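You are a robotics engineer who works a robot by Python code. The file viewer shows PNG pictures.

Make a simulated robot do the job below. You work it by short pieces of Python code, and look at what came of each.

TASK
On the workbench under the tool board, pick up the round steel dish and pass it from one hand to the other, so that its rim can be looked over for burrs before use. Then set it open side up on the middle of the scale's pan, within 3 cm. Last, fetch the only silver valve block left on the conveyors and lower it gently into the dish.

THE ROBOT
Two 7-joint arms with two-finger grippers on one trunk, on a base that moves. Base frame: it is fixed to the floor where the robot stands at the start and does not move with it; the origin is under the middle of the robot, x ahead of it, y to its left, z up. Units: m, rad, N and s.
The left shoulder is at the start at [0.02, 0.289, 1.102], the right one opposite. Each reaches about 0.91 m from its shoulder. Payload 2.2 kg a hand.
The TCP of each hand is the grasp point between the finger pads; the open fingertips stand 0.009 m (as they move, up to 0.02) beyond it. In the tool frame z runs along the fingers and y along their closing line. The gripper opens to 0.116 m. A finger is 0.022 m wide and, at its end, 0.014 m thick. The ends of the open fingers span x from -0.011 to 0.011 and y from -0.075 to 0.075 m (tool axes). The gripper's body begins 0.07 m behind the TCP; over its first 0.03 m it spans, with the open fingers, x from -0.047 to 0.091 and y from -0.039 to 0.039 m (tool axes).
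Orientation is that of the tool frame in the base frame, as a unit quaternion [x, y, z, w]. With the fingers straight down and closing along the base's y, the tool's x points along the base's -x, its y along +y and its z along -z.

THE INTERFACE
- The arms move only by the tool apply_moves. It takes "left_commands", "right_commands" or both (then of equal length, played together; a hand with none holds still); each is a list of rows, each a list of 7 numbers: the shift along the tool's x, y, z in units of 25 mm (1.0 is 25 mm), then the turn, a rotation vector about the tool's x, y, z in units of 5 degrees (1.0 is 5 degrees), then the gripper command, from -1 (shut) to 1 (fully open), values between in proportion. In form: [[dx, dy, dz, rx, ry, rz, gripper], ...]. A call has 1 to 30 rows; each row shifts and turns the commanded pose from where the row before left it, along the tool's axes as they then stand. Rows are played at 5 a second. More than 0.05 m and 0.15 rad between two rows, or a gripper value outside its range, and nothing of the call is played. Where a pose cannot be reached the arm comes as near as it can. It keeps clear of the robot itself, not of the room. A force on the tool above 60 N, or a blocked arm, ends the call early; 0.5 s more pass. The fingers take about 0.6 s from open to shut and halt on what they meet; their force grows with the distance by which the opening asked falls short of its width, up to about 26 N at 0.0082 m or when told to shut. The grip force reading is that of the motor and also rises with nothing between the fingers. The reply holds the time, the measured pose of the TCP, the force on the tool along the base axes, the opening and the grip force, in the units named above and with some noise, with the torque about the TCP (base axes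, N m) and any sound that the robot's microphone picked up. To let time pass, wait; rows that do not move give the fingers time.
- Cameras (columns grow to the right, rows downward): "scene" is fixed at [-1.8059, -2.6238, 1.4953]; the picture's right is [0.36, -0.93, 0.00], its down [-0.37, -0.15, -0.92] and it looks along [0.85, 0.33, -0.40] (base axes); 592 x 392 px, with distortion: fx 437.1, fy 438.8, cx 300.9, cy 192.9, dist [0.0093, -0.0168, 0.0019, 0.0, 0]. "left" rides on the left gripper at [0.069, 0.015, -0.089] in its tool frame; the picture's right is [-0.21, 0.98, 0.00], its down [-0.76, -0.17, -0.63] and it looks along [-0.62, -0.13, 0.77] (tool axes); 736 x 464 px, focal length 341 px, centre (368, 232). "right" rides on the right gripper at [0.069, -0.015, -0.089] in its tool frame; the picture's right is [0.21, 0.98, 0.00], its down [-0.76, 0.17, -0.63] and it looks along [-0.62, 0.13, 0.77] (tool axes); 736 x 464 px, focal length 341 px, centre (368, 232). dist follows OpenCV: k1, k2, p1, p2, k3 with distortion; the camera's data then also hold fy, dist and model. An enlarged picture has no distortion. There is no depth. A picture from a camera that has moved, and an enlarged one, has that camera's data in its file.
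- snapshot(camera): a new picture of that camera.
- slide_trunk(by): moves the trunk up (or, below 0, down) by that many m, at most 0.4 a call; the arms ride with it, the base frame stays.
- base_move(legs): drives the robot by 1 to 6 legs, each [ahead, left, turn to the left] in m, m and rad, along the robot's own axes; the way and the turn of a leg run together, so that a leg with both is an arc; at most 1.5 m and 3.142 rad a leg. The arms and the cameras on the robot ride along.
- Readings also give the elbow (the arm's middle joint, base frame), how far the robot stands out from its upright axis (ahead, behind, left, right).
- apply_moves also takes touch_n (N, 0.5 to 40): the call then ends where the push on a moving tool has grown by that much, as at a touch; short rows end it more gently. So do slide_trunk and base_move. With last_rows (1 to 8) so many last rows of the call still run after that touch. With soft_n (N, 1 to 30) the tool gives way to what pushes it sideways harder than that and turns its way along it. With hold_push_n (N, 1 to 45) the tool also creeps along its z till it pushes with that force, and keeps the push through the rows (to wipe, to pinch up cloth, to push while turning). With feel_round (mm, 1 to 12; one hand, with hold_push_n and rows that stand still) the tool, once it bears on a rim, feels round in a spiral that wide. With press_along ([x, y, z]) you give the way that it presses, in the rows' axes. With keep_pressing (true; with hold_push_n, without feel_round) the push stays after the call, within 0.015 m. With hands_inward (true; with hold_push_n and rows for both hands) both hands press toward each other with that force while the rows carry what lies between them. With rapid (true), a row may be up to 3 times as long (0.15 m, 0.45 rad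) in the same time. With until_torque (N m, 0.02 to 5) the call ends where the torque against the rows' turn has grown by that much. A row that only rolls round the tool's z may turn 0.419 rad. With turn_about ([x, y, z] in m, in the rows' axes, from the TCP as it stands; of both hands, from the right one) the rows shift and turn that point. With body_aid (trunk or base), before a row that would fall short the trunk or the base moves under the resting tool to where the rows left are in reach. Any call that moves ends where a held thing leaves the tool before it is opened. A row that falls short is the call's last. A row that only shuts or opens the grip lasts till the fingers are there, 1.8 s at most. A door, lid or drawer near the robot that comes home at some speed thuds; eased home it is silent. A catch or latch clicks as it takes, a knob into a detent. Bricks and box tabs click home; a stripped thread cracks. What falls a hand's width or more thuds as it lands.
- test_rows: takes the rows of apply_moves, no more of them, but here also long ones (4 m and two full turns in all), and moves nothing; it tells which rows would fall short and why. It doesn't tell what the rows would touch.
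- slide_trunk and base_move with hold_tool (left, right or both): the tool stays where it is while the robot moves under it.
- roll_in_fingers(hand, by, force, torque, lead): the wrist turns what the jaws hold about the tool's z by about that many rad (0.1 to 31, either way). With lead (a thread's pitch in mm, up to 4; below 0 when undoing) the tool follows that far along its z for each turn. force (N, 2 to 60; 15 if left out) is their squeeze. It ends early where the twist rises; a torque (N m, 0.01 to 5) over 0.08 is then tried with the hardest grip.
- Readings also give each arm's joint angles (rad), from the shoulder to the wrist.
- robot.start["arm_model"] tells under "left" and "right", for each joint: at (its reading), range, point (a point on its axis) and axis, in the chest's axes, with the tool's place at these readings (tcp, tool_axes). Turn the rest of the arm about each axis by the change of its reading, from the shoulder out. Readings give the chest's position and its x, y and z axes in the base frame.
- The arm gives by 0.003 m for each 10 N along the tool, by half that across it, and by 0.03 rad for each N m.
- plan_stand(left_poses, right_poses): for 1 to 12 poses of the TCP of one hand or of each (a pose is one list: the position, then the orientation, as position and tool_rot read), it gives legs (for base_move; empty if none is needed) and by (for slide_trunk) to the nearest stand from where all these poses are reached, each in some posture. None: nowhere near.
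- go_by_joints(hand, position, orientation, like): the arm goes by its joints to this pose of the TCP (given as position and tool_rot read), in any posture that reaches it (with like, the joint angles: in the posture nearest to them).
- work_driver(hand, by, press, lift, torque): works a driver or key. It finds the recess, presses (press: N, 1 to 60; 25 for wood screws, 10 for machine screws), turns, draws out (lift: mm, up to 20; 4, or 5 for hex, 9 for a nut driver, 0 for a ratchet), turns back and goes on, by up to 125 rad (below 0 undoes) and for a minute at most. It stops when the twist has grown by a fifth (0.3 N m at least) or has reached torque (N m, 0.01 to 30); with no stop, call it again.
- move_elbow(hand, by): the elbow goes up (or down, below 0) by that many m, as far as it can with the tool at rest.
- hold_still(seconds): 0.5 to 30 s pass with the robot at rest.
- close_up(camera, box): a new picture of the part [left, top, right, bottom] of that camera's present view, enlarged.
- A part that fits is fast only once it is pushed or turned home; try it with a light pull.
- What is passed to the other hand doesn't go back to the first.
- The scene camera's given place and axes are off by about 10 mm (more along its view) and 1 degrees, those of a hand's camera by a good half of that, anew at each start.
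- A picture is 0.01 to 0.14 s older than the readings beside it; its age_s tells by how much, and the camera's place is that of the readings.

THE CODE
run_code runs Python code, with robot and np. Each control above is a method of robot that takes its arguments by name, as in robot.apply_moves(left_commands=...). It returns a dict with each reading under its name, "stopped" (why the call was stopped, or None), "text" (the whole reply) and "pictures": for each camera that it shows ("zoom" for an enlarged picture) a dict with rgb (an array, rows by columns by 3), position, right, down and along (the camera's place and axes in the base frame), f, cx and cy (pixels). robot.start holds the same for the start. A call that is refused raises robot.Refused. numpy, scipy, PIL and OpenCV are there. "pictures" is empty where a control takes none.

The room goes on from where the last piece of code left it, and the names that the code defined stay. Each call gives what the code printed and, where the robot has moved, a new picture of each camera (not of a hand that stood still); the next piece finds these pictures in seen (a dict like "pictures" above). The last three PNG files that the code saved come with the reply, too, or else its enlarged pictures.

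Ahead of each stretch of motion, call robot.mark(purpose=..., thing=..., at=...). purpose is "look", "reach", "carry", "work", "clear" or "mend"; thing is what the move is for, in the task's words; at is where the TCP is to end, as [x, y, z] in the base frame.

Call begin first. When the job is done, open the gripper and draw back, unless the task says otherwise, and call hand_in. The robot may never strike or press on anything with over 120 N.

Request:
begin()

```text
The code runs in /workdir/runs/start0.
t: 0.0
left_position: [0.4721, -0.0491, 1.1763]
left_tool_rot: [-0.001, 1.0, 0.0, 0.0]
left_contact_force: [0.2, 0.2, 0.4]
left_wrist_torque: [0.0, 0.02, 0.02]
left_opening: 0.1142
left_grip_force: 0.1
left_joint angles: [2.604, -0.237, 0.73, 1.119, -0.194, -1.468, 0.761]
left_elbow: [0.2188, 0.1827, 1.3916]
right_position: [0.4181, -0.4496, 1.1741]
right_tool_rot: [0.0, 1.0, 0.001, 0.0]
right_contact_force: [0.1, 1.5, 0.3]
right_wrist_torque: [-0.02, -0.02, 0.0]
right_opening: 0.1143
right_grip_force: 0.1
right_joint angles: [2.955, 0.007, -0.436, 1.698, 0.077, -1.267, -0.452]
right_elbow: [0.1177, -0.3072, 1.4583]
trunk travel left (down, up): [-0.246, 0.244]
robot x, y, heading: [-0.002, 0.002, -0.001]
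stands out: [0.526, 0.312, 0.355, 0.525]
chest position: [0.0036, -0.0016, 1.1017]
chest axes: [[1.0, 0.0, -0.0034], [0.0, 1.0, 0.0023], [0.0034, -0.0023, 1.0]]
at 0 s; pictures: scene, right, left
```

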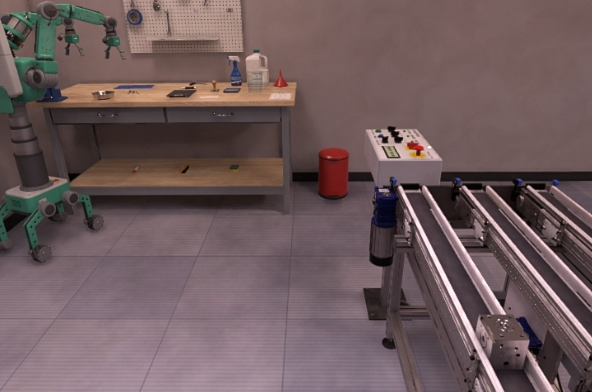

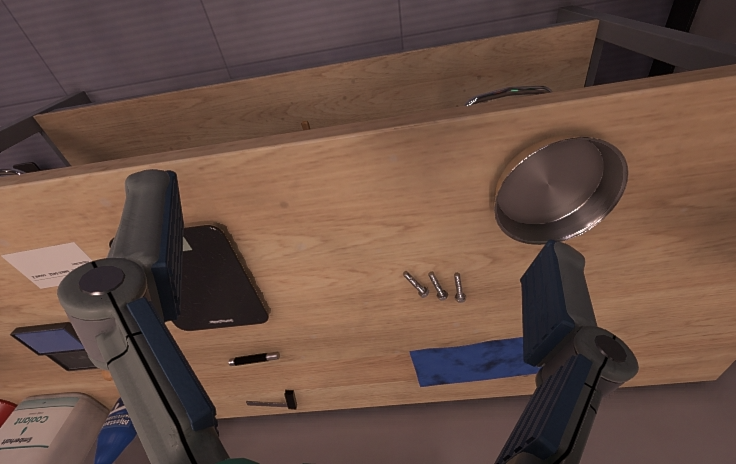

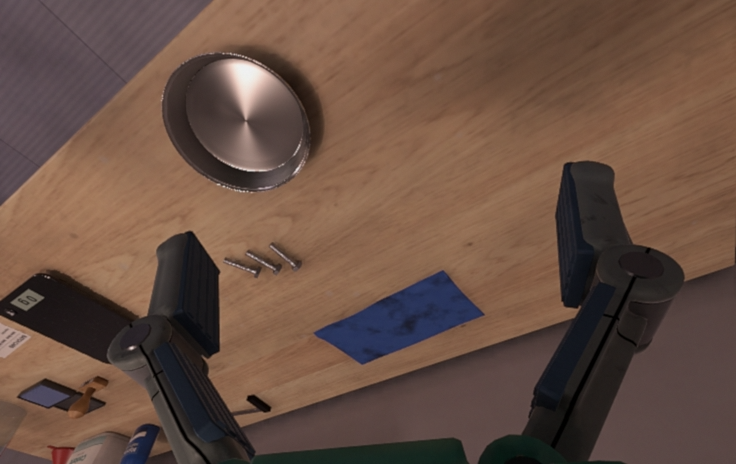

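```python
import json
print(robot.start.keys())
for k,v in robot.start['pictures'].items():
    print(k,{a:b for a,b in v.items() if a!='rgb'})
print(robot.start['arm_model'])
r=robot.close_up(camera='scene',box=[20,40,320,230])
r=robot.close_up(camera='scene',box=[400,250,592,392])
r=robot.close_up(camera='scene',box=[340,110,592,290])
```

```text
dict_keys(['stopped', 'text', 't', 'left_position', 'left_tool_rot', 'left_contact_force', 'left_wrist_torque', 'left_opening', 'left_grip_force', 'left_joint angles', 'left_elbow', 'right_position', 'right_tool_rot', 'right_contact_force', 'right_wrist_torque', 'right_opening', 'right_grip_force', 'right_joint angles', 'right_elbow', 'trunk travel left (down, up)', 'robot x, y, heading', 'stands out', 'chest position', 'chest axes', 'pictures', 'arm_model'])
scene {'position': array([-1.8059, -2.6238,  1.4953]), 'right': array([ 0.3644, -0.9312,  0.    ]), 'down': array([-0.3728, -0.1459, -0.9164]), 'along': array([ 0.8534,  0.3339, -0.4003]), 'f': 437.1, 'cx': 300.9, 'cy': 192.9, 'fy': 438.8, 'dist': array([ 0.0093, -0.0168,  0.0019,  0.    ,  0.    ]), 'model': 'radial', 'age_s': 0.098}
right {'position': array([ 0.3484, -0.4663,  1.2659]), 'right': array([-0.2136,  0.977 ,  0.002 ]), 'down': array([0.7563, 0.1639, 0.6334]), 'along': array([ 0.6185,  0.1368, -0.7739]), 'f': 340.8, 'cx': 368.0, 'cy': 232.0, 'age_s': 0.017}
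left {'position': array([ 0.4019, -0.0329,  1.265 ]), 'right': array([0.2133, 0.977 , 0.0014]), 'down': array([ 0.7565, -0.1661,  0.6325]), 'along': array([ 0.6182, -0.1338, -0.7745]), 'f': 340.8, 'cx': 368.0, 'cy': 232.0, 'age_s': 0.043}
{'left': {'at': [2.60351, -0.23789, 0.73042, 1.11823, -0.19426, -1.46765, 0.76149], 'range': [[-1.15192, 2.96706], [-0.40143, 2.56563], [-2.56563, 2.56563], [0.03491, 2.51327], [-2.86234, 2.86234], [-2.00713, 2.00713], [-3.00197, 3.00197]], 'point': [[0.0163, 0.2182, 0.0006], [0.0163, 0.2912, 0.0004], [0.0704, 0.2656, 0.0918], [0.2141, 0.1858, 0.2889], [0.2979, 0.1143, 0.3092], [0.4626, -0.0425, 0.2873], [0.463, -0.0427, 0.2323]], 'axis': [[0.0, -1.0, 0.0023], [-0.8604, 0.0012, 0.5096], [-0.4953, 0.2337, -0.8367], [0.6635, 0.7235, -0.1907], [-0.7209, 0.6863, 0.0958], [-0.6896, -0.7242, -0.0015], [-0.0063, 0.0039, 1.0]], 'slides': [False, False, False, False, False, False, False], 'tcp': [0.4639, -0.0433, 0.0797], 'tool_axes': [[-1.0, -0.0006, -0.0063], [-0.0006, 1.0, -0.0039], [0.0063, -0.0039, -1.0]]}, 'right': {'at': [2.95519, 0.00681, -0.43598, 1.69855, 0.07645, -1.26781, -0.45221], 'range': [[-1.15192, 2.96706], [-0.40143, 2.56563], [-2.56563, 2.56563], [0.03491, 2.51327], [-2.86234, 2.86234], [-2.00713, 2.00713], [-3.00197, 3.00197]], 'point': [[0.0163, -0.2131, 0.0016], [0.0163, -0.286, 0.0018], [0.0362, -0.2865, 0.1091], [0.1104, -0.3009, 0.3545], [0.2121, -0.3477, 0.353], [0.4087, -0.4434, 0.2866], [0.4091, -0.4436, 0.2316]], 'axis': [[0.0, -1.0, 0.0023], [0.9833, -0.0004, -0.1821], [0.1821, -0.0045, 0.9833], [0.4164, 0.9062, -0.073], [0.8603, -0.4187, -0.2908], [-0.4377, -0.8991, -0.0001], [0.0072, -0.0034, -1.0]], 'slides': [False, False, False, False, False, False, False], 'tcp': [0.4102, -0.4441, 0.079], 'tool_axes': [[-1.0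, 0.0007, -0.0072], [0.0008, 1.0, -0.0034], [0.0072, -0.0034, -1.0]]}}
at 0 s; pictures: 002_zoom.png, 003_zoom.png, 004_zoom.png
```

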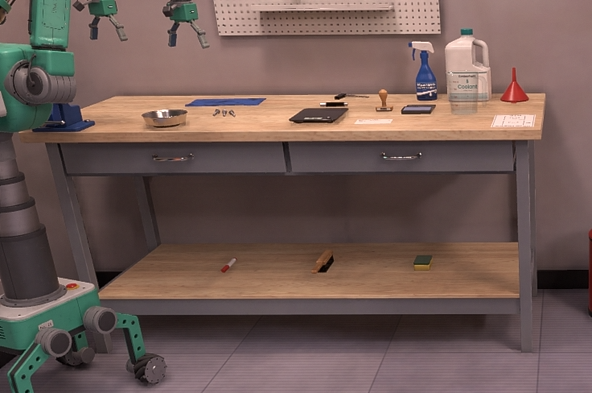

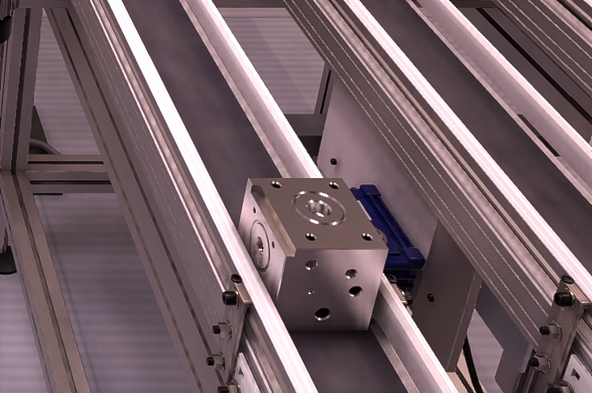

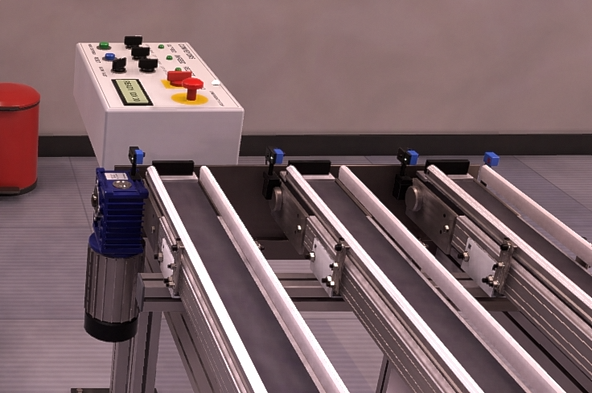

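```python
import cv2
from PIL import Image
from scipy.spatial.transform import Rotation as R
from scipy.optimize import least_squares
np.set_printoptions(precision=4,suppress=True,linewidth=150)
def ray(c,u,v):
    if 'dist' in c and c['dist'] is not None:
        K=np.array([[c['f'],0,c['cx']],[0,c.get('fy',c['f']),c['cy']],[0,0,1]])
        x,y=cv2.undistortPoints(np.array([[[u,v]]],float),K,np.array(c['dist'],float))[0,0]
    else:
        x=(u-c['cx'])/c['f'];y=(v-c['cy'])/c.get('fy',c['f'])
    d=np.array(c['along'])+x*np.array(c['right'])+y*np.array(c['down'])
    return np.array(c['position']),d/np.linalg.norm(d)
def onz(c,u,v,z):
    p,d=ray(c,u,v);return p+d*(z-p[2])/d[2]
def proj(c,P):
    P=np.atleast_2d(P)-np.array(c['position'])
    X=np.c_[P@np.array(c['right']),P@np.array(c['down']),P@np.array(c['along'])]
    K=np.array([[c['f'],0,c['cx']],[0,c.get('fy',c['f']),c['cy']],[0,0,1]])
    dist=np.array(c['dist'],float) if c.get('dist') is not None else np.zeros(5)
    return cv2.projectPoints(X,np.zeros(3),np.zeros(3),K,dist)[0][:,0,:]
def tri(*obs):
    A=np.zeros((3,3));b=np.zeros(3);rs=[]
    for c,u,v in obs:
        p,d=ray(c,u,v);M=np.eye(3)-np.outer(d,d);A+=M;b+=M@p;rs.append((p,M))
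    X=np.linalg.solve(A,b)
    return X,[round(float(np.linalg.norm(M@(X-p))),4) for p,M in rs]
S0=robot.start['pictures']
Z={}
def zoom(name,cam,box):
    r=robot.close_up(camera=cam,box=box);Z[name]=r['pictures']['zoom'];
    print(name,{a:b for a,b in Z[name].items() if a!='rgb'},Z[name]['rgb'].shape)
    return Z[name]
zoom('ld','left',[110,35,380,205])
zoom('rd','right',[450,120,672,260])
zoom('sd','scene',[70,70,169,135])
```

```text
ld {'position': array([ 0.4019, -0.0329,  1.265 ]), 'right': array([0.2133, 0.977 , 0.0014]), 'down': array([ 0.7565, -0.1661,  0.6325]), 'along': array([ 0.6182, -0.1338, -0.7745]), 'f': 929.1, 'cx': 703.3, 'cy': 537.3, 'age_s': 0.043} (464, 736, 3)
rd {'position': array([ 0.3484, -0.4663,  1.2659]), 'right': array([-0.2136,  0.977 ,  0.002 ]), 'down': array([0.7563, 0.1639, 0.6334]), 'along': array([ 0.6185,  0.1368, -0.7739]), 'f': 1129.7, 'cx': -271.7, 'cy': 371.2, 'age_s': 0.017} (464, 736, 3)
sd {'position': array([-1.8059, -2.6238,  1.4953]), 'right': array([ 0.3644, -0.9312,  0.    ]), 'down': array([-0.3728, -0.1459, -0.9164]), 'along': array([ 0.8534,  0.3339, -0.4003]), 'f': 2615.3, 'cx': 1381.0, 'cy': 736.0, 'age_s': 0.098} (393, 592, 3)
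at 0 s; pictures: 005_zoom.png, 006_zoom.png, 007_zoom.png
```

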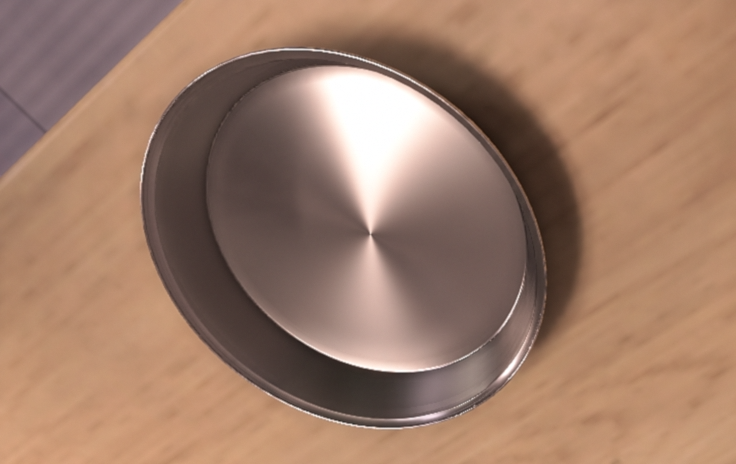

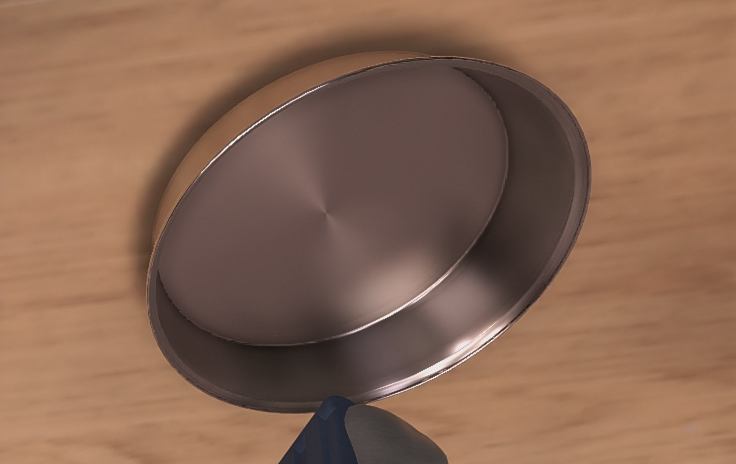

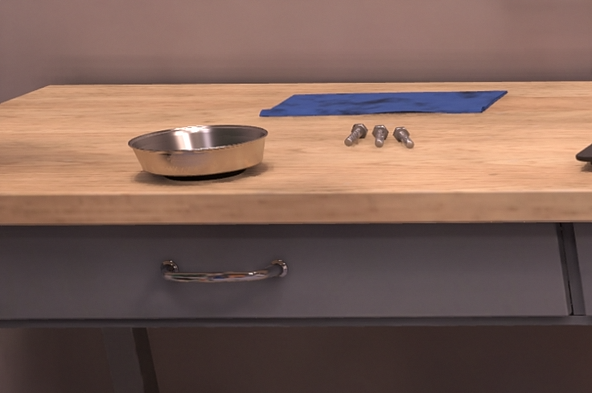

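```python
c0,e=tri((Z['ld'],371,234),(Z['rd'],326,213));print('floor centre',c0,e)
rimL=[(141,195),(160,118),(210,70),(290,48),(360,58),(440,96),(500,157),(537,225),(547,285),(530,350),(475,405),(390,429),(310,413),(240,375),(180,311),(150,250)]
rimR=[(147,295),(162,235),(220,153),(300,97),(380,65),(445,55),(520,71),(570,110),(591,175),(570,250),(510,322),(440,372),(380,398),(275,412),(210,395),(165,355)]
flL=[(207,190),(225,118),(270,78),(330,65),(525,260),(500,330),(450,364),(400,372),(330,356),(260,309),(222,252)]
flR=[(159,280),(190,321),(275,345),(350,333),(420,297),(475,238),(508,160),(495,103),(455,68)]
def fitcirc(obs,x0):
    def f(x):
        out=[]
        for c,pts in obs:
            for u,v in pts:
                P=onz(c,u,v,x[2]);out.append(np.hypot(*(P[:2]-x[:2]))-x[3])
        return out
    s=least_squares(f,x0);return s.x,np.abs(s.fun).max()
print('rim',fitcirc([(Z['ld'],rimL),(Z['rd'],rimR)],[*c0,0.07]))
print('floor',fitcirc([(Z['ld'],flL),(Z['rd'],flR)],[*c0,0.07]))
L=S0['left'];Rr=S0['right'];Sc=S0['scene']
print('cloth',tri((L,314,333),(Rr,410,350)),tri((L,362,364),(Rr,419,386)))
print('bolts',tri((L,296,265),(Rr,460,298),(Z['sd'],360,129)),tri((L,296,265),(Rr,460,298)))
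print(proj(Z['sd'],c0))
zoom('ls','left',[0,250,180,364])
zoom('rs','right',[120,210,326,340])
zoom('ss','scene',[140,70,239,135])
```

```text
floor centre [ 0.5165 -0.1954  0.8954] [0.0034, 0.0034]
rim (array([ 0.5164, -0.1947,  0.9252,  0.0745]), np.float64(0.004726399964867692))
floor (array([ 0.5162, -0.1956,  0.8964,  0.0631]), np.float64(0.004152866832120419))
cloth (array([ 0.9282, -0.2524,  0.8862]), [0.0028, 0.0028]) (array([ 1.0637, -0.1898,  0.8846]), [0.0051, 0.0051])
bolts (array([ 0.7695, -0.2299,  0.8802]), [0.0142, 0.0187, 0.0247]) (array([ 0.7454, -0.2208,  0.8935]), [0.0053, 0.0053])
[[160.8365 157.9858]]
ls {'position': array([ 0.4019, -0.0329,  1.265 ]), 'right': array([0.2133, 0.977 , 0.0014]), 'down': array([ 0.7565, -0.1661,  0.6325]), 'along': array([ 0.6182, -0.1338, -0.7745]), 'f': 1387.3, 'cx': 1497.8, 'cy': -73.3, 'age_s': 0.043} (464, 736, 3)
rs {'position': array([ 0.3484, -0.4663,  1.2659]), 'right': array([-0.2136,  0.977 ,  0.002 ]), 'down': array([0.7563, 0.1639, 0.6334]), 'along': array([ 0.6185,  0.1368, -0.7739]), 'f': 1216.6, 'cx': 885.5, 'cy': 78.5, 'age_s': 0.017} (464, 736, 3)
ss {'position': array([-1.8059, -2.6238,  1.4953]), 'right': array([ 0.3644, -0.9312,  0.    ]), 'down': array([-0.3728, -0.1459, -0.9164]), 'along': array([ 0.8534,  0.3339, -0.4003]), 'f': 2613.2, 'cx': 961.8, 'cy': 735.1, 'age_s': 0.098} (393, 592, 3)
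at 0 s; pictures: 008_zoom.png, 009_zoom.png, 010_zoom.png
```

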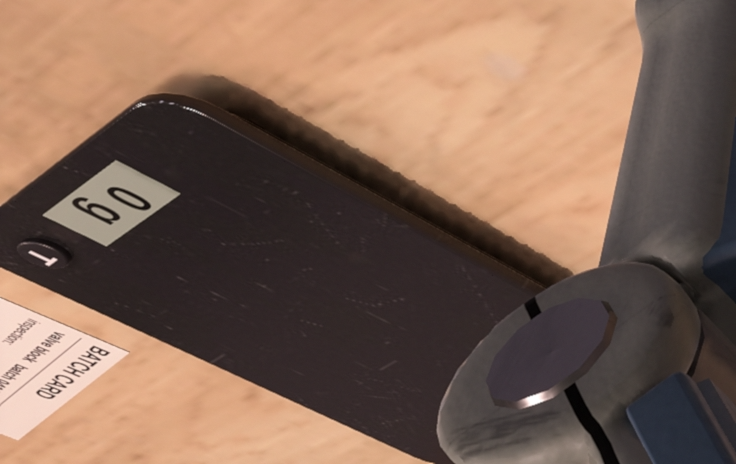

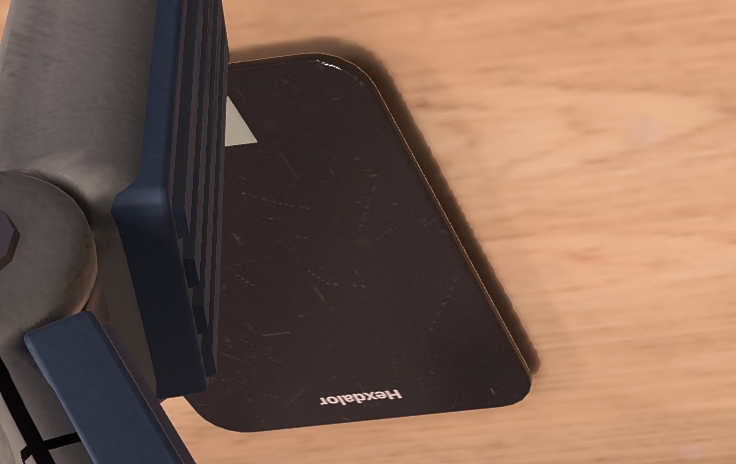

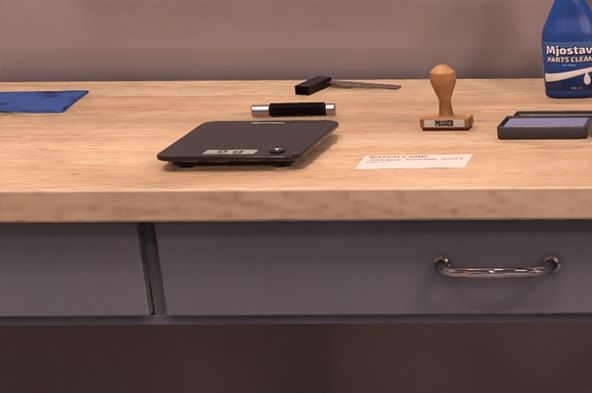

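```python
print('disp corner',tri((Z['ls'],180,194),(Z['rs'],257,142)))
zs=0.905
for n,c,pts in [('rs',Z['rs'],[(230,66),(320,57),(380,98),(527,370),(500,405),(250,432),(190,400),(257,142)]),('ls',Z['ls'],[(0,205),(130,107),(200,110),(540,292),(0,265),(430,462),(180,194),(115,160),(42,214),(108,247),(42,252)]),('ss',Z['ss'],[(154,157),(296,159),(341,121),(203,121),(278,150)])]:
    for p in pts: print(n,p,onz(c,*p,zs))
print('edge')
for c,pts in [(Rr,[(0,187),(300,138),(600,95),(735,75),(720,380),(240,420)]),(L,[(0,205),(212,0),(735,265),(260,420)]),(Sc,[(32,103),(295,100),(296,84),(77,84)])]:
    for p in pts: print(p,onz(c,*p,0.885))
print('floor pts')
for p in [(287,213),(43,258),(96,229),(333,198),(388,347),(365,288),(368,319),(400,178),(590,180)]:
    print(p,onz(Sc,*p,0))
zoom('b','scene',[460,300,559,366])
zoom('b2','scene',[340,220,592,392])
zoom('b3','scene',[0,0,400,270])
```

```text
disp corner (array([ 0.7153, -0.6388,  0.906 ]), [0.0041, 0.0041])
rs (230, 66) [ 0.6836 -0.647   0.905 ]
rs (320, 57) [ 0.6718 -0.6133  0.905 ]
rs (380, 98) [ 0.688  -0.5921  0.905 ]
rs (527, 370) [ 0.8484 -0.5311  0.905 ]
rs (500, 405) [ 0.8792 -0.5432  0.905 ]
rs (250, 432) [ 0.9285 -0.6654  0.905 ]
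rs (190, 400) [ 0.907 -0.691  0.905]
rs (257, 142) [ 0.7222 -0.6411  0.905 ]
ls (0, 205) [ 0.7012 -0.7106  0.905 ]
ls (130, 107) [ 0.6646 -0.6135  0.905 ]
ls (200, 110) [ 0.6716 -0.5892  0.905 ]
ls (540, 292) [ 0.7981 -0.5367  0.905 ]
ls (0, 265) [ 0.7333 -0.7445  0.905 ]
ls (430, 462) [ 0.9071 -0.6763  0.905 ]
ls (180, 194) [ 0.7109 -0.6351  0.905 ]
ls (115, 160) [ 0.6884 -0.6435  0.905 ]
ls (42, 214) [ 0.7095 -0.699   0.905 ]
ls (108, 247) [ 0.7329 -0.6907  0.905 ]
ls (42, 252) [ 0.7298 -0.72    0.905 ]
ss (154, 157) [ 0.6537 -0.6697  0.905 ]
ss (296, 159) [ 0.7031 -0.8276  0.905 ]
ss (341, 121) [ 0.9212 -0.7426  0.905 ]
ss (203, 121) [ 0.8598 -0.5856  0.905 ]
ss (278, 150) [ 0.74   -0.7776  0.905 ]
edge
(0, 187) [ 0.6804 -0.8827  0.885 ]
(300, 138) [ 0.53   -0.5078  0.885 ]
(600, 95) [ 0.4111 -0.1934  0.885 ]
(735, 75) [ 0.3627 -0.0675  0.885 ]
(720, 380) [0.9053 0.4669 0.885 ]
(240, 420) [ 1.348  -0.5915  0.885 ]
(0, 205) [ 0.5527 -0.5737  0.885 ]
(212, 0) [ 0.4037 -0.1804  0.885 ]
(735, 265) [0.8937 0.4488 0.885 ]
(260, 420) [ 1.2652 -0.5101  0.885 ]
(32, 103) [0.2278 0.0746 0.885 ]
(295, 100) [ 0.9402 -1.5064  0.885 ]
(296, 84) [ 1.5234 -1.2786  0.885 ]
(77, 84) [0.8832 0.3752 0.885 ]
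floor pts
(287, 213) [ 0.9826 -1.4174 -0.    ]
(43, 258) [-0.1754 -0.2194  0.    ]
(96, 229) [ 0.247  -0.2391  0.    ]
(333, 198) [ 1.381  -1.6638  0.    ]
(388, 347) [-0.1566 -2.4212  0.    ]
(365, 288) [ 0.2581 -2.2091  0.    ]
(368, 319) [ 0.0038 -2.2868  0.    ]
(400, 178) [ 2.0374 -2.106   0.    ]
(590, 180) [ 2.6304 -3.7359  0.    ]
b {'position': array([-1.8059, -2.6238,  1.4953]), 'right': array([ 0.3644, -0.9312,  0.    ]), 'down': array([-0.3728, -0.1459, -0.9164]), 'along': array([ 0.8534,  0.3339, -0.4003]), 'f': 2615.3, 'cx': -949.6, 'cy': -635.3, 'age_s': 0.098} (393, 592, 3)
b2 {'position': array([-1.8059, -2.6238,  1.4953]), 'right': array([ 0.3644, -0.9312,  0.    ]), 'down': array([-0.3728, -0.1459, -0.9164]), 'along': array([ 0.8534,  0.3339, -0.4003]), 'f': 1003.3, 'cx': -82.6, 'cy': -61.2, 'age_s': 0.098} (393, 592, 3)
b3 {'position': array([-1.8059, -2.6238,  1.4953]), 'right': array([ 0.3644, -0.9312,  0.    ]), 'down': array([-0.3728, -0.1459, -0.9164]), 'along': array([ 0.8534,  0.3339, -0.4003]), 'f': 635.6, 'cx': 439.6, 'cy': 280.9, 'age_s': 0.098} (393, 592, 3)
at 0 s; pictures: 011_zoom.png, 012_zoom.png, 013_zoom.png
```

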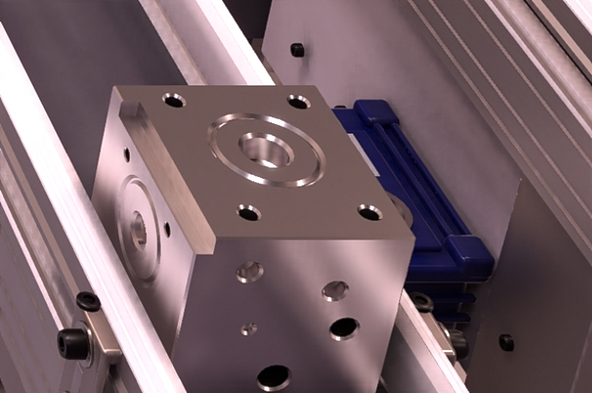

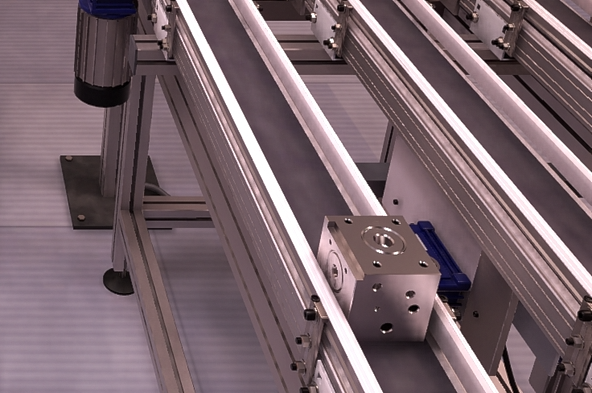

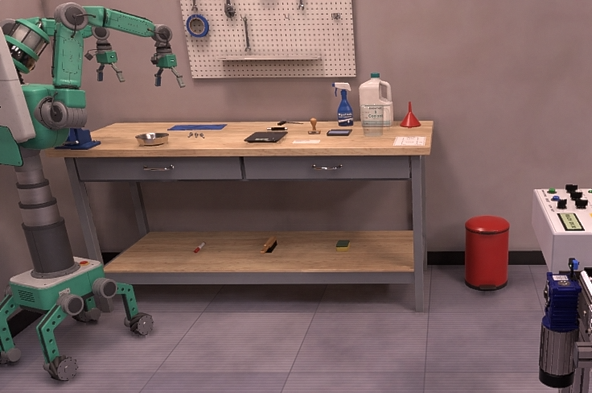

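```python
from scipy.spatial.transform import Slerp
ST=dict(robot.start)
LOG=[]
def upd(r):
    for k,v in r.items():
        if k not in('pictures',): ST[k]=v
    return r
def pose(h): return np.array(ST[h+'_position'],float),R.from_quat(ST[h+'_tool_rot'])
def show(r=None,hands=('left','right')):
    print('t',ST['t'],'stopped',ST.get('stopped'),'base',ST['robot x, y, heading'],'trunk',ST['trunk travel left (down, up)'])
    for h in hands:
        print(h,ST[h+'_position'],ST[h+'_tool_rot'],'F',ST[h+'_contact_force'],'T',ST[h+'_wrist_torque'],'open',ST[h+'_opening'],'grip',ST[h+'_grip_force'],'q',ST[h+'_joint angles'])
    for l in ST['text'].split('\n'):
        if 'sound' in l.lower() or 'short' in l.lower(): print(l)
def g_of(w): return float(np.clip(-1+2*w/0.116,-1,1))
def rows_from(p0,R0,poses,grips):
    rows=[];p=np.array(p0);Q=R0
    for (pn,Rn),g in zip(poses,grips):
        d=Q.inv().apply(pn-p)/0.025;w=(Q.inv()*Rn).as_rotvec()/np.radians(5)
        rows.append([*map(float,d),*map(float,w),float(g)]);p=pn;Q=Rn
    return rows
def ease(n):
    t=np.arange(1,n+1)/n
    return 0.35*t+0.65*(3*t**2-2*t**3)
def path(p0,R0,p1,R1,n,via=None,rot_end=1.0):
    sl=Slerp([0,1],R.concatenate([R0,R1]));out=[]
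    ctrl=[np.array(p0,float)]+[np.array(v,float) for v in (via or [])]+[np.array(p1,float)]
    for s in ease(n):
        c=ctrl
        while len(c)>1: c=[a*(1-s)+b*s for a,b in zip(c[:-1],c[1:])]
        out.append((c[0],sl(float(min(1,max(0,s/rot_end))))))
    return out
GR={'left':1.0,'right':1.0}
def mk(h,p1,R1,n,g=None,via=None,rot_end=1.0,gramp=True):
    p0,R0=pose(h)
    g0=GR[h];g1=g0 if g is None else g
    gs=np.linspace(g0,g1,n+1)[1:] if gramp else [g1]*n
    return rows_from(p0,R0,path(p0,R0,p1,R1 if R1 is not None else R0,n,via,rot_end),gs)
def go(left=None,right=None,**kw):
    a={}
    if left is not None: a['left_commands']=left
    if right is not None: a['right_commands']=right
    r=upd(robot.apply_moves(**a,**kw))
    if left is not None: GR['left']=left[-1][6]
    if right is not None: GR['right']=right[-1][6]
    show(r,[h for h in('left','right') if h+'_commands' in a])
    return r
DOWN=R.from_quat([0,1,0,0])
def Rz(a): return R.from_rotvec([0,0,np.radians(a)])
def Rx(a): return R.from_rotvec([np.radians(a),0,0])
def Ry(a): return R.from_rotvec([0,np.radians(a),0])
RL=Rx(-16)*DOWN; RR=Rx(16)*DOWN
print(RL.as_matrix(),RR.as_matrix())
dc=np.array([0.5164,-0.195,0.0])
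gL=dc+[0,0.070,0.921]
pre=gL-RL.apply([0,0,0.075])
rows=mk('left',pre,RL,10,g_of(0.045))
print(robot.test_rows(left_commands=rows)['text'])
hc=np.array([0.50,-0.195,1.06])
a=rows_from(*pose('left'),[(gL,RL),(hc+[0,0.07,0],RL),(hc+[0,0.07,0],RL)],[-1,-1,-1])
b=rows_from(*pose('right'),[pose('right'),(hc+[0,-0.09,0.07],RR),(hc+[0,-0.07,0],RR)],[-.2,-.2,-.2])
print(robot.test_rows(left_commands=a,right_commands=b)['text'])
zoom('lf0','left',[120,130,640,400])
zoom('rf0','right',[90,130,640,400])
zoom('sg0','scene',[50,5,149,70])
```

```text
[[-1.      0.      0.    ]
 [ 0.      0.9613 -0.2756]
 [-0.     -0.2756 -0.9613]] [[-1.      0.      0.    ]
 [ 0.      0.9613  0.2756]
 [ 0.      0.2756 -0.9613]]
every row is in reach
every row is in reach
lf0 {'position': array([ 0.4019, -0.0329,  1.265 ]), 'right': array([0.2133, 0.977 , 0.0014]), 'down': array([ 0.7565, -0.1661,  0.6325]), 'along': array([ 0.6182, -0.1338, -0.7745]), 'f': 482.4, 'cx': 351.0, 'cy': 185.3, 'age_s': 0.043} (464, 736, 3)
rf0 {'position': array([ 0.3484, -0.4663,  1.2659]), 'right': array([-0.2136,  0.977 ,  0.002 ]), 'down': array([0.7563, 0.1639, 0.6334]), 'along': array([ 0.6185,  0.1368, -0.7739]), 'f': 456.1, 'cx': 372.0, 'cy': 187.8, 'age_s': 0.017} (464, 736, 3)
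sg0 {'position': array([-1.8059, -2.6238,  1.4953]), 'right': array([ 0.3644, -0.9312,  0.    ]), 'down': array([-0.3728, -0.1459, -0.9164]), 'along': array([ 0.8534,  0.3339, -0.4003]), 'f': 2604.6, 'cx': 1496.8, 'cy': 1121.2, 'age_s': 0.098} (393, 592, 3)
at 0 s; pictures: scene, 016_zoom.png, 017_zoom.png, 018_zoom.png
```

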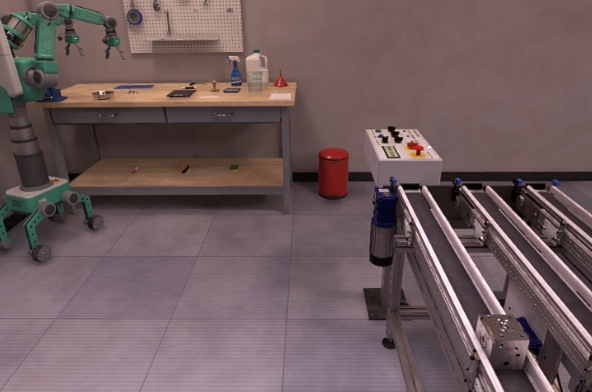

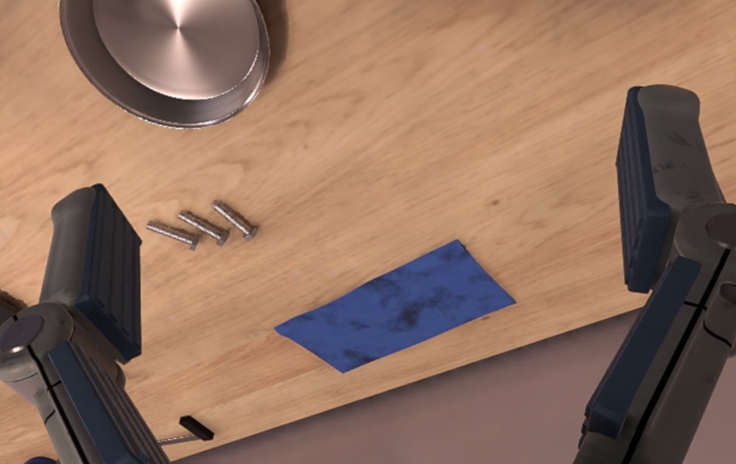

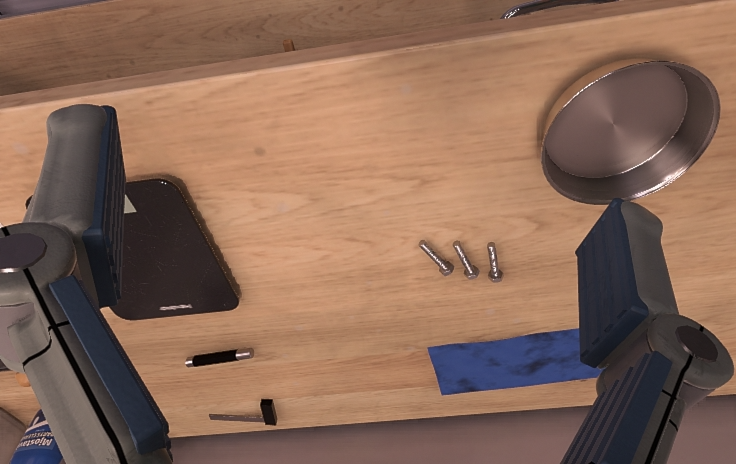

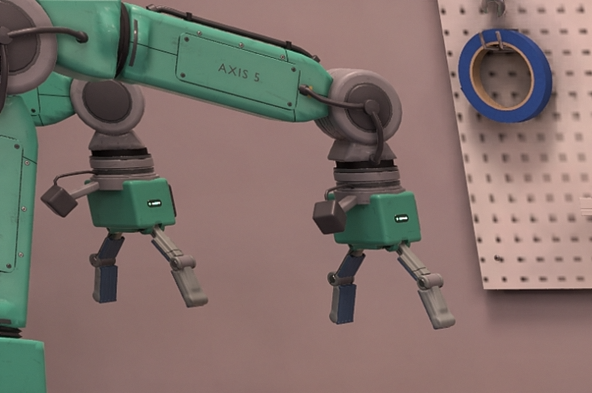

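```python
POSES={'0':{h:pose(h) for h in('left','right')}}
robot.mark(purpose='reach',thing='round steel dish',at=list(map(float,gL)))
r=go(left=rows)
POSES['1']={h:pose(h) for h in('left','right')}
Z['l1']=robot.snapshot(camera='left')['pictures']['left']
zoom('rd1','right',[450,120,736,300])
zoom('sd1','scene',[55,50,154,115])
```

```text
t 3.2 stopped None base [-0.002, 0.002, -0.001] trunk [-0.246, 0.244]
left [0.5149, -0.1018, 0.9938] [0.001, 0.99, -0.139, 0.0] F [0.9, 0.2, -0.5] T [-0.02, 0.01, -0.03] open 0.0434 grip 0.0 q [2.321, -0.243, 0.693, 1.281, -0.159, -0.904, 0.709]
rd1 {'position': array([ 0.348 , -0.4661,  1.2662]), 'right': array([-0.2135,  0.977 ,  0.0031]), 'down': array([0.7568, 0.1633, 0.6329]), 'along': array([ 0.6178,  0.1376, -0.7743]), 'f': 877.1, 'cx': -211.0, 'cy': 288.6, 'age_s': 0.038} (464, 736, 3)
sd1 {'position': array([-1.8059, -2.6238,  1.4953]), 'right': array([ 0.3644, -0.9312,  0.    ]), 'down': array([-0.3728, -0.1459, -0.9164]), 'along': array([ 0.8534,  0.3339, -0.4003]), 'f': 2611.0, 'cx': 1469.1, 'cy': 854.4, 'age_s': 0.052} (393, 592, 3)
at 3 s; pictures: scene, left, 022_zoom.png, 023_zoom.png
```

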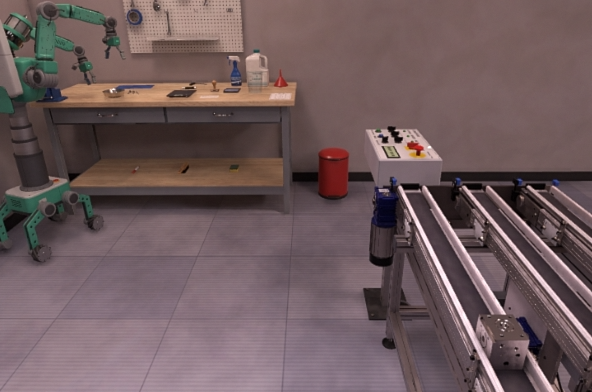

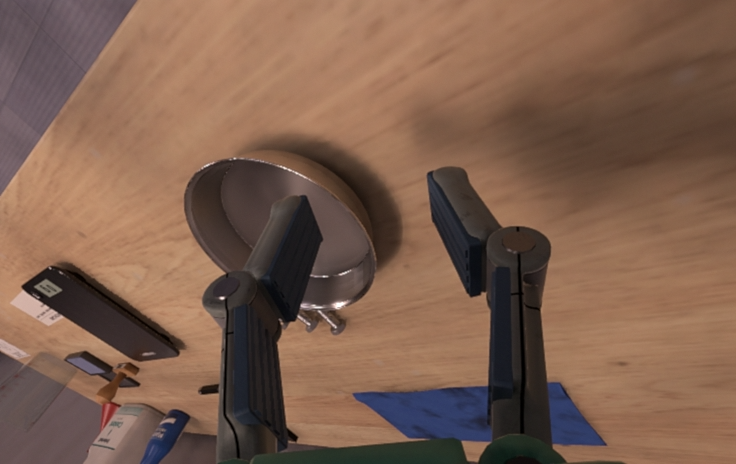

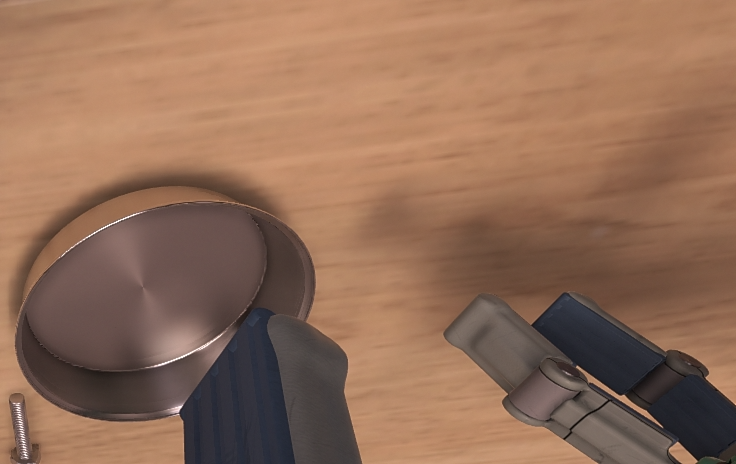

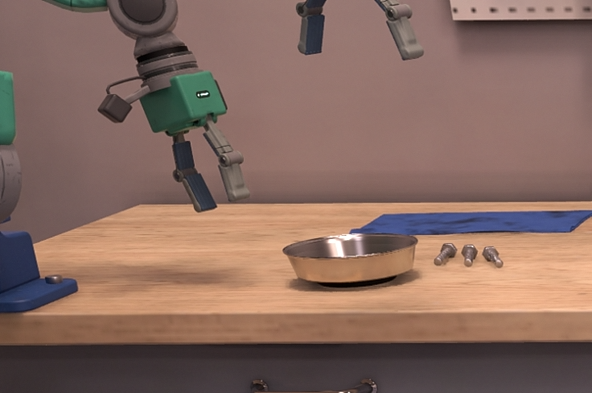

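```python
print(ST['text'])
zoom('ld2','left',[150,135,435,315])
zoom('rd2','right',[400,165,622,305])
Z['r1']=robot.snapshot(camera='right')['pictures']['right']
Image.fromarray(Z['ld2']['rgb']).save('a.png');Image.fromarray(Z['rd2']['rgb']).save('b.png');Image.fromarray(Z['r1']['rgb']).save('c.png')
```

```text
t: 3.2
left_position: [0.5149, -0.1018, 0.9938]
left_tool_rot: [0.001, 0.99, -0.139, 0.0]
left_contact_force: [0.9, 0.2, -0.5]
left_wrist_torque: [-0.02, 0.01, -0.03]
left_opening: 0.0434
left_grip_force: 0.0
left_joint angles: [2.321, -0.243, 0.693, 1.281, -0.159, -0.904, 0.709]
left_elbow: [0.2923, 0.1807, 1.3244]
right_position: [0.4176, -0.4493, 1.1744]
right_tool_rot: [0.0, 1.0, 0.001, 0.0]
right_contact_force: [-0.9, 0.1, 0.5]
right_wrist_torque: [0.01, -0.01, 0.03]
right_opening: 0.1143
right_grip_force: 0.0
right_joint angles: [2.957, 0.007, -0.436, 1.7, 0.077, -1.269, -0.452]
right_elbow: [0.1177, -0.3072, 1.4583]
left joints allow a turn about the tool's z of: [4.189, -0.349]
trunk travel left (down, up): [-0.246, 0.244]
robot x, y, heading: [-0.002, 0.002, -0.001]
stands out: [0.573, 0.312, 0.356, 0.525]
chest position: [0.0039, -0.0016, 1.1017]
chest axes: [[1.0, 0.0, -0.0036], [0.0, 1.0, 0.0024], [0.0036, -0.0024, 1.0]]
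ld2 {'position': array([ 0.4458, -0.062 ,  1.0755]), 'right': array([ 0.2175,  0.939 , -0.2663]), 'down': array([0.7551, 0.011 , 0.6555]), 'along': array([ 0.6185, -0.3437, -0.7067]), 'f': 878.6, 'cx': 562.6, 'cy': 250.0, 'age_s': 0.03} (464, 736, 3)
rd2 {'position': array([ 0.348 , -0.4661,  1.2662]), 'right': array([-0.2135,  0.977 ,  0.0031]), 'down': array([0.7568, 0.1633, 0.6329]), 'along': array([ 0.6178,  0.1376, -0.7743]), 'f': 1129.7, 'cx': -105.9, 'cy': 222.1, 'age_s': 0.038} (464, 736, 3)
at 3 s; pictures: a.png, b.png, c.png
```

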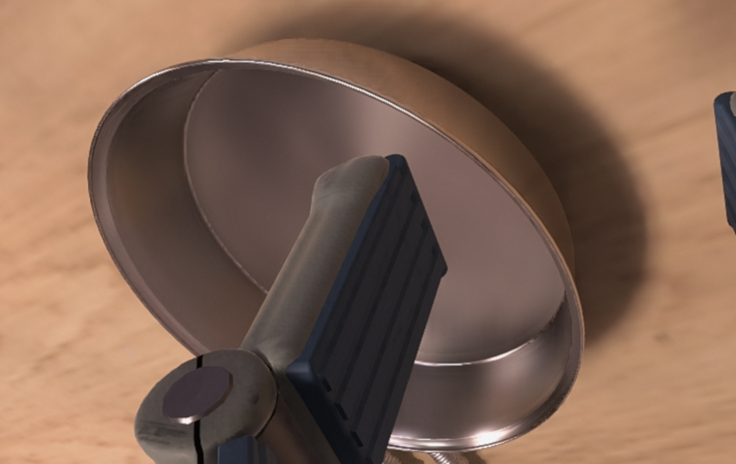

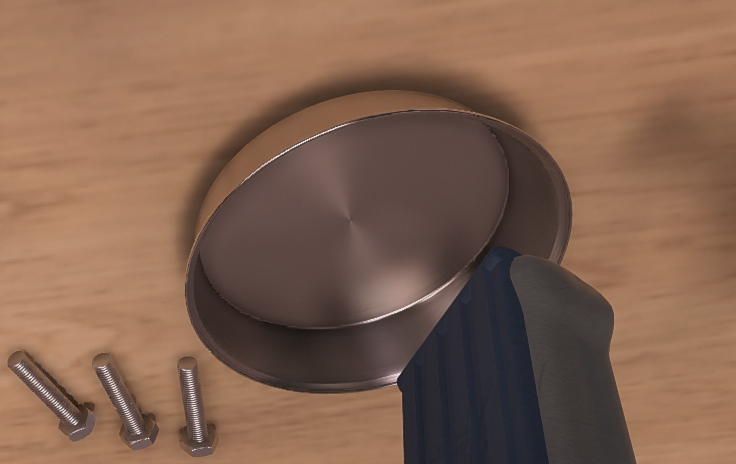

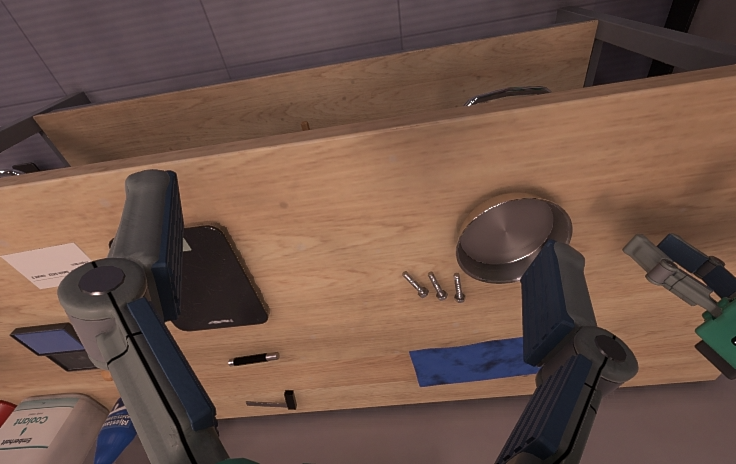

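```python
CAL={k:np.zeros(6) for k in('left','right','scene')}
def cor(c,x):
    M=np.c_[c['right'],c['down'],c['along']]
    U,_,Vt=np.linalg.svd(M);M=U@Vt
    M2=M@R.from_rotvec(x[:3]).as_matrix()
    d={k:v for k,v in c.items()}
    d['position']=np.array(c['position'])+M@x[3:]
    d['right'],d['down'],d['along']=M2.T
    return d
Z['l0']=L;Z['r0']=Rr;Z['s0']=Sc
def camof(n): return {'l':'left','r':'right','s':'scene','b':'scene'}[n[0]]
def C(n): return cor(Z[n],CAL[camof(n)])
PTS={
'A':[('lf0',275,328),('rf0',427,347),('l1',352,393),('sd',484,112)],
'B':[('lf0',343,373),('rf0',441,395),('sd',507,91)],
'C':[('lf0',457,239),('l1',560,382),('sd',260,115)],
'D':[('lf0',516,301),('l1',607,445),('sd',294,95)],
'b1':[('lf0',149,226),('rd2',16,358),('sd',410,144)],
'b2':[('lf0',182,214),('rd2',102,360),('sd',379,143)],
'b3':[('lf0',216,204),('rd2',188,363),('sd',348,142)],
'disp':[('ls',180,194),('rs',257,142),('l1',62,290),('ss',207,150)],
'sp1':[('ls',503,63),('rs',650,130)],
'sp2':[('rd1',600,231),('l1',686,74)],
'c0':[('ld',371,234),('rd',326,213)],
}
TABLE=['A','B','C','D','sp1','sp2']
rimL2=[(88,180),(100,122),(140,80),(220,58),(300,68),(380,96),(460,145),(520,198),(565,265),(584,335),(570,395),(520,435),(450,452),(190,352),(140,300),(102,235)]
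rimR2=[(185,292),(200,235),(250,176),(330,129),(430,109),(500,119),(550,155),(572,210),(563,255),(390,385),(320,393),(250,381),(205,345)]
flL2=[(185,150),(195,100),(222,68),(200,215),(260,288),(440,363),(500,356),(550,322),(565,290)]
flR2=[(201,258),(225,302),(270,323),(330,328),(400,310),(460,272),(500,220),(509,178),(490,128)]
def ang(c,u,v,P):
    p,d=ray(c,u,v);e=P-p;e/=np.linalg.norm(e)
    return (e-d)
names=list(PTS)
X0=np.concatenate([tri(*[(Z[n],u,v) for n,u,v in PTS[k] if n[0]!='s'])[0] for k in names])
def tp(st,h,p): return POSES[st][h][0]+POSES[st][h][1].apply(p)
def res(x,verbose=False):
    cal={'left':x[0:6],'right':x[6:12],'scene':x[12:18]}
    zt,cx0,cy0,cx1,cy1,zr,rr,zf,rf,zt1=x[18:28]
    P=dict(zip(names,x[28:].reshape(-1,3)))
    cc={}
    def c(n):
        if n not in cc: cc[n]=cor(Z[n],cal[camof(n)])
        return cc[n]
    o=[x[0:3]/0.008,x[3:6]/0.004,x[6:9]/0.008,x[9:12]/0.004,x[12:15]/0.015,x[15:18]/np.array([.01,.01,.02])]
    for k in names:
        for n,u,v in PTS[k]:
            e=ang(c(n),u,v,P[k])/(0.001 if n[0]=='s' else 0.003);o.append(e)
            if verbose: print(k,n,np.linalg.norm(e).round(1),end='; ')
    for k in TABLE: o.append([(P[k][2]-zt-(0.001 if len(k)==1 else 0))/0.0015])
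    o.append((P['c0']-[cx0,cy0,zf])/0.0005)
    o.append(ang(c('rd2'),351,222,np.array([cx1,cy1,zf]))/0.002)
    for n,pts,cx,cy,z,r_ in [('ld',rimL,cx0,cy0,zr,rr),('rd',rimR,cx0,cy0,zr,rr),('ld',flL,cx0,cy0,zf,rf),('rd',flR,cx0,cy0,zf,rf),('ld2',rimL2,cx1,cy1,zr,rr),('rd2',rimR2,cx1,cy1,zr,rr),('ld2',flL2,cx1,cy1,zf,rf),('rd2',flR2,cx1,cy1,zf,rf)]:
        e=np.array([(np.hypot(*(onz(c(n),u,v,z)[:2]-[cx,cy]))-r_)/0.0015 for u,v in pts]);o.append(e)
        if verbose: print(n,np.abs(e).max().round(1),end='; ')
    w=0.0572
    for n,st,h,u,v,p,s in [('lf0','0','left',101,184,[.010,-w,.009],.012),('lf0','0','left',141,240,[-.010,-w,.009],.012),('lf0','0','left',630,87,[.010,w,.009],.012),('lf0','0','left',616,163,[-.010,w,.009],.012),
        ('rf0','0','right',113,106,[.010,-w,.009],.012),('rf0','0','right',126,180,[-.010,-w,.009],.012),('rf0','0','right',614,199,[.010,w,.009],.012),('rf0','0','right',577,252,[-.010,w,.009],.012),
        ('ld2','1','left',402,156,[.010,-.0217,zt1],.012),('ld2','1','left',447,270,[-.010,-.0217,zt1],.012),('ld2','1','left',716,96,[.010,.0217,zt1],.012),
        ('rd1','1','left',566,293,[.010,.0217,zt1],.003),('rd1','1','left',532,324,[-.010,.0217,zt1],.003),
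        ('sd1','1','left',207,210,[0,.0217,zt1],.001),('sg0','0','left',106,302,[0,w,.009],.001),('sg0','0','right',344,323,[0,w,.009],.001)]:
        e=ang(c(n),u,v,tp(st,h,p))/s;o.append(e)
        if verbose: print('f',n,np.linalg.norm(e).round(1),end='; ')
    o.append([(zt1-0.019)/0.002])
    return np.concatenate(o)
x0=np.r_[np.zeros(18),0.885,0.516,-0.195,0.60,-0.22,0.925,0.0745,0.896,0.063,0.019,X0]
s=least_squares(res,x0,loss='soft_l1',x_scale=0.01,diff_step=None)
res(s.x,True);print()
print(s.x[:18].reshape(3,6));print(s.x[18:28]);print(dict(zip(names,s.x[28:].reshape(-1,3))))
BA=s.x.copy()
```

```text
A lf0 1.0; A rf0 0.7; A l1 0.8; A sd 1.1; B lf0 0.1; B rf0 0.1; B sd 0.1; C lf0 0.6; C l1 0.6; C sd 0.7; D lf0 0.7; D l1 0.7; D sd 0.6; b1 lf0 0.7; b1 rd2 0.8; b1 sd 0.3; b2 lf0 0.2; b2 rd2 0.4; b2 sd 0.4; b3 lf0 0.4; b3 rd2 0.6; b3 sd 0.3; disp ls 0.6; disp rs 0.9; disp l1 0.5; disp ss 1.1; sp1 ls 0.0; sp1 rs 0.0; sp2 rd1 0.7; sp2 l1 0.2; c0 ld 0.5; c0 rd 0.4; ld 0.7; rd 0.7; ld 0.3; rd 0.8; ld2 0.7; rd2 0.9; ld2 0.7; rd2 0.6; f lf0 1.4; f lf0 1.4; f lf0 2.4; f lf0 2.0; f rf0 1.5; f rf0 1.0; f rf0 2.0; f rf0 2.1; f ld2 1.1; f ld2 1.5; f ld2 1.2; f rd1 2.0; f rd1 1.7; f sd1 0.5; f sg0 0.8; f sg0 1.0; 
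[[-0.0036  0.0037 -0.0008 -0.002  -0.0044  0.0072]
 [ 0.0032  0.008   0.0027  0.0005 -0.008   0.0103]
 [-0.0067 -0.0186  0.0099 -0.002  -0.008   0.0251]]
[ 0.8787  0.5151 -0.1953  0.5955 -0.212   0.9181  0.0738  0.8898  0.0624  0.0198]
{'A': array([ 0.9251, -0.2521,  0.8793]), 'B': array([ 1.0569, -0.1865,  0.8797]), 'C': array([ 0.8063, -0.0006,  0.8796]), 'D': array([0.9353, 0.0633, 0.8798]), 'b1': array([ 0.7116, -0.3224,  0.8822]), 'b2': array([ 0.7047, -0.2816,  0.8812]), 'b3': array([ 0.6984, -0.2408,  0.8815]), 'disp': array([ 0.7149, -0.6352,  0.8957]), 'sp1': array([ 0.6915, -0.4847,  0.8787]), 'sp2': array([0.5175, 0.0135, 0.8791]), 'c0': array([ 0.5151, -0.1953,  0.8897])}
at 3 s; pictures: none, as the robot has not moved
```

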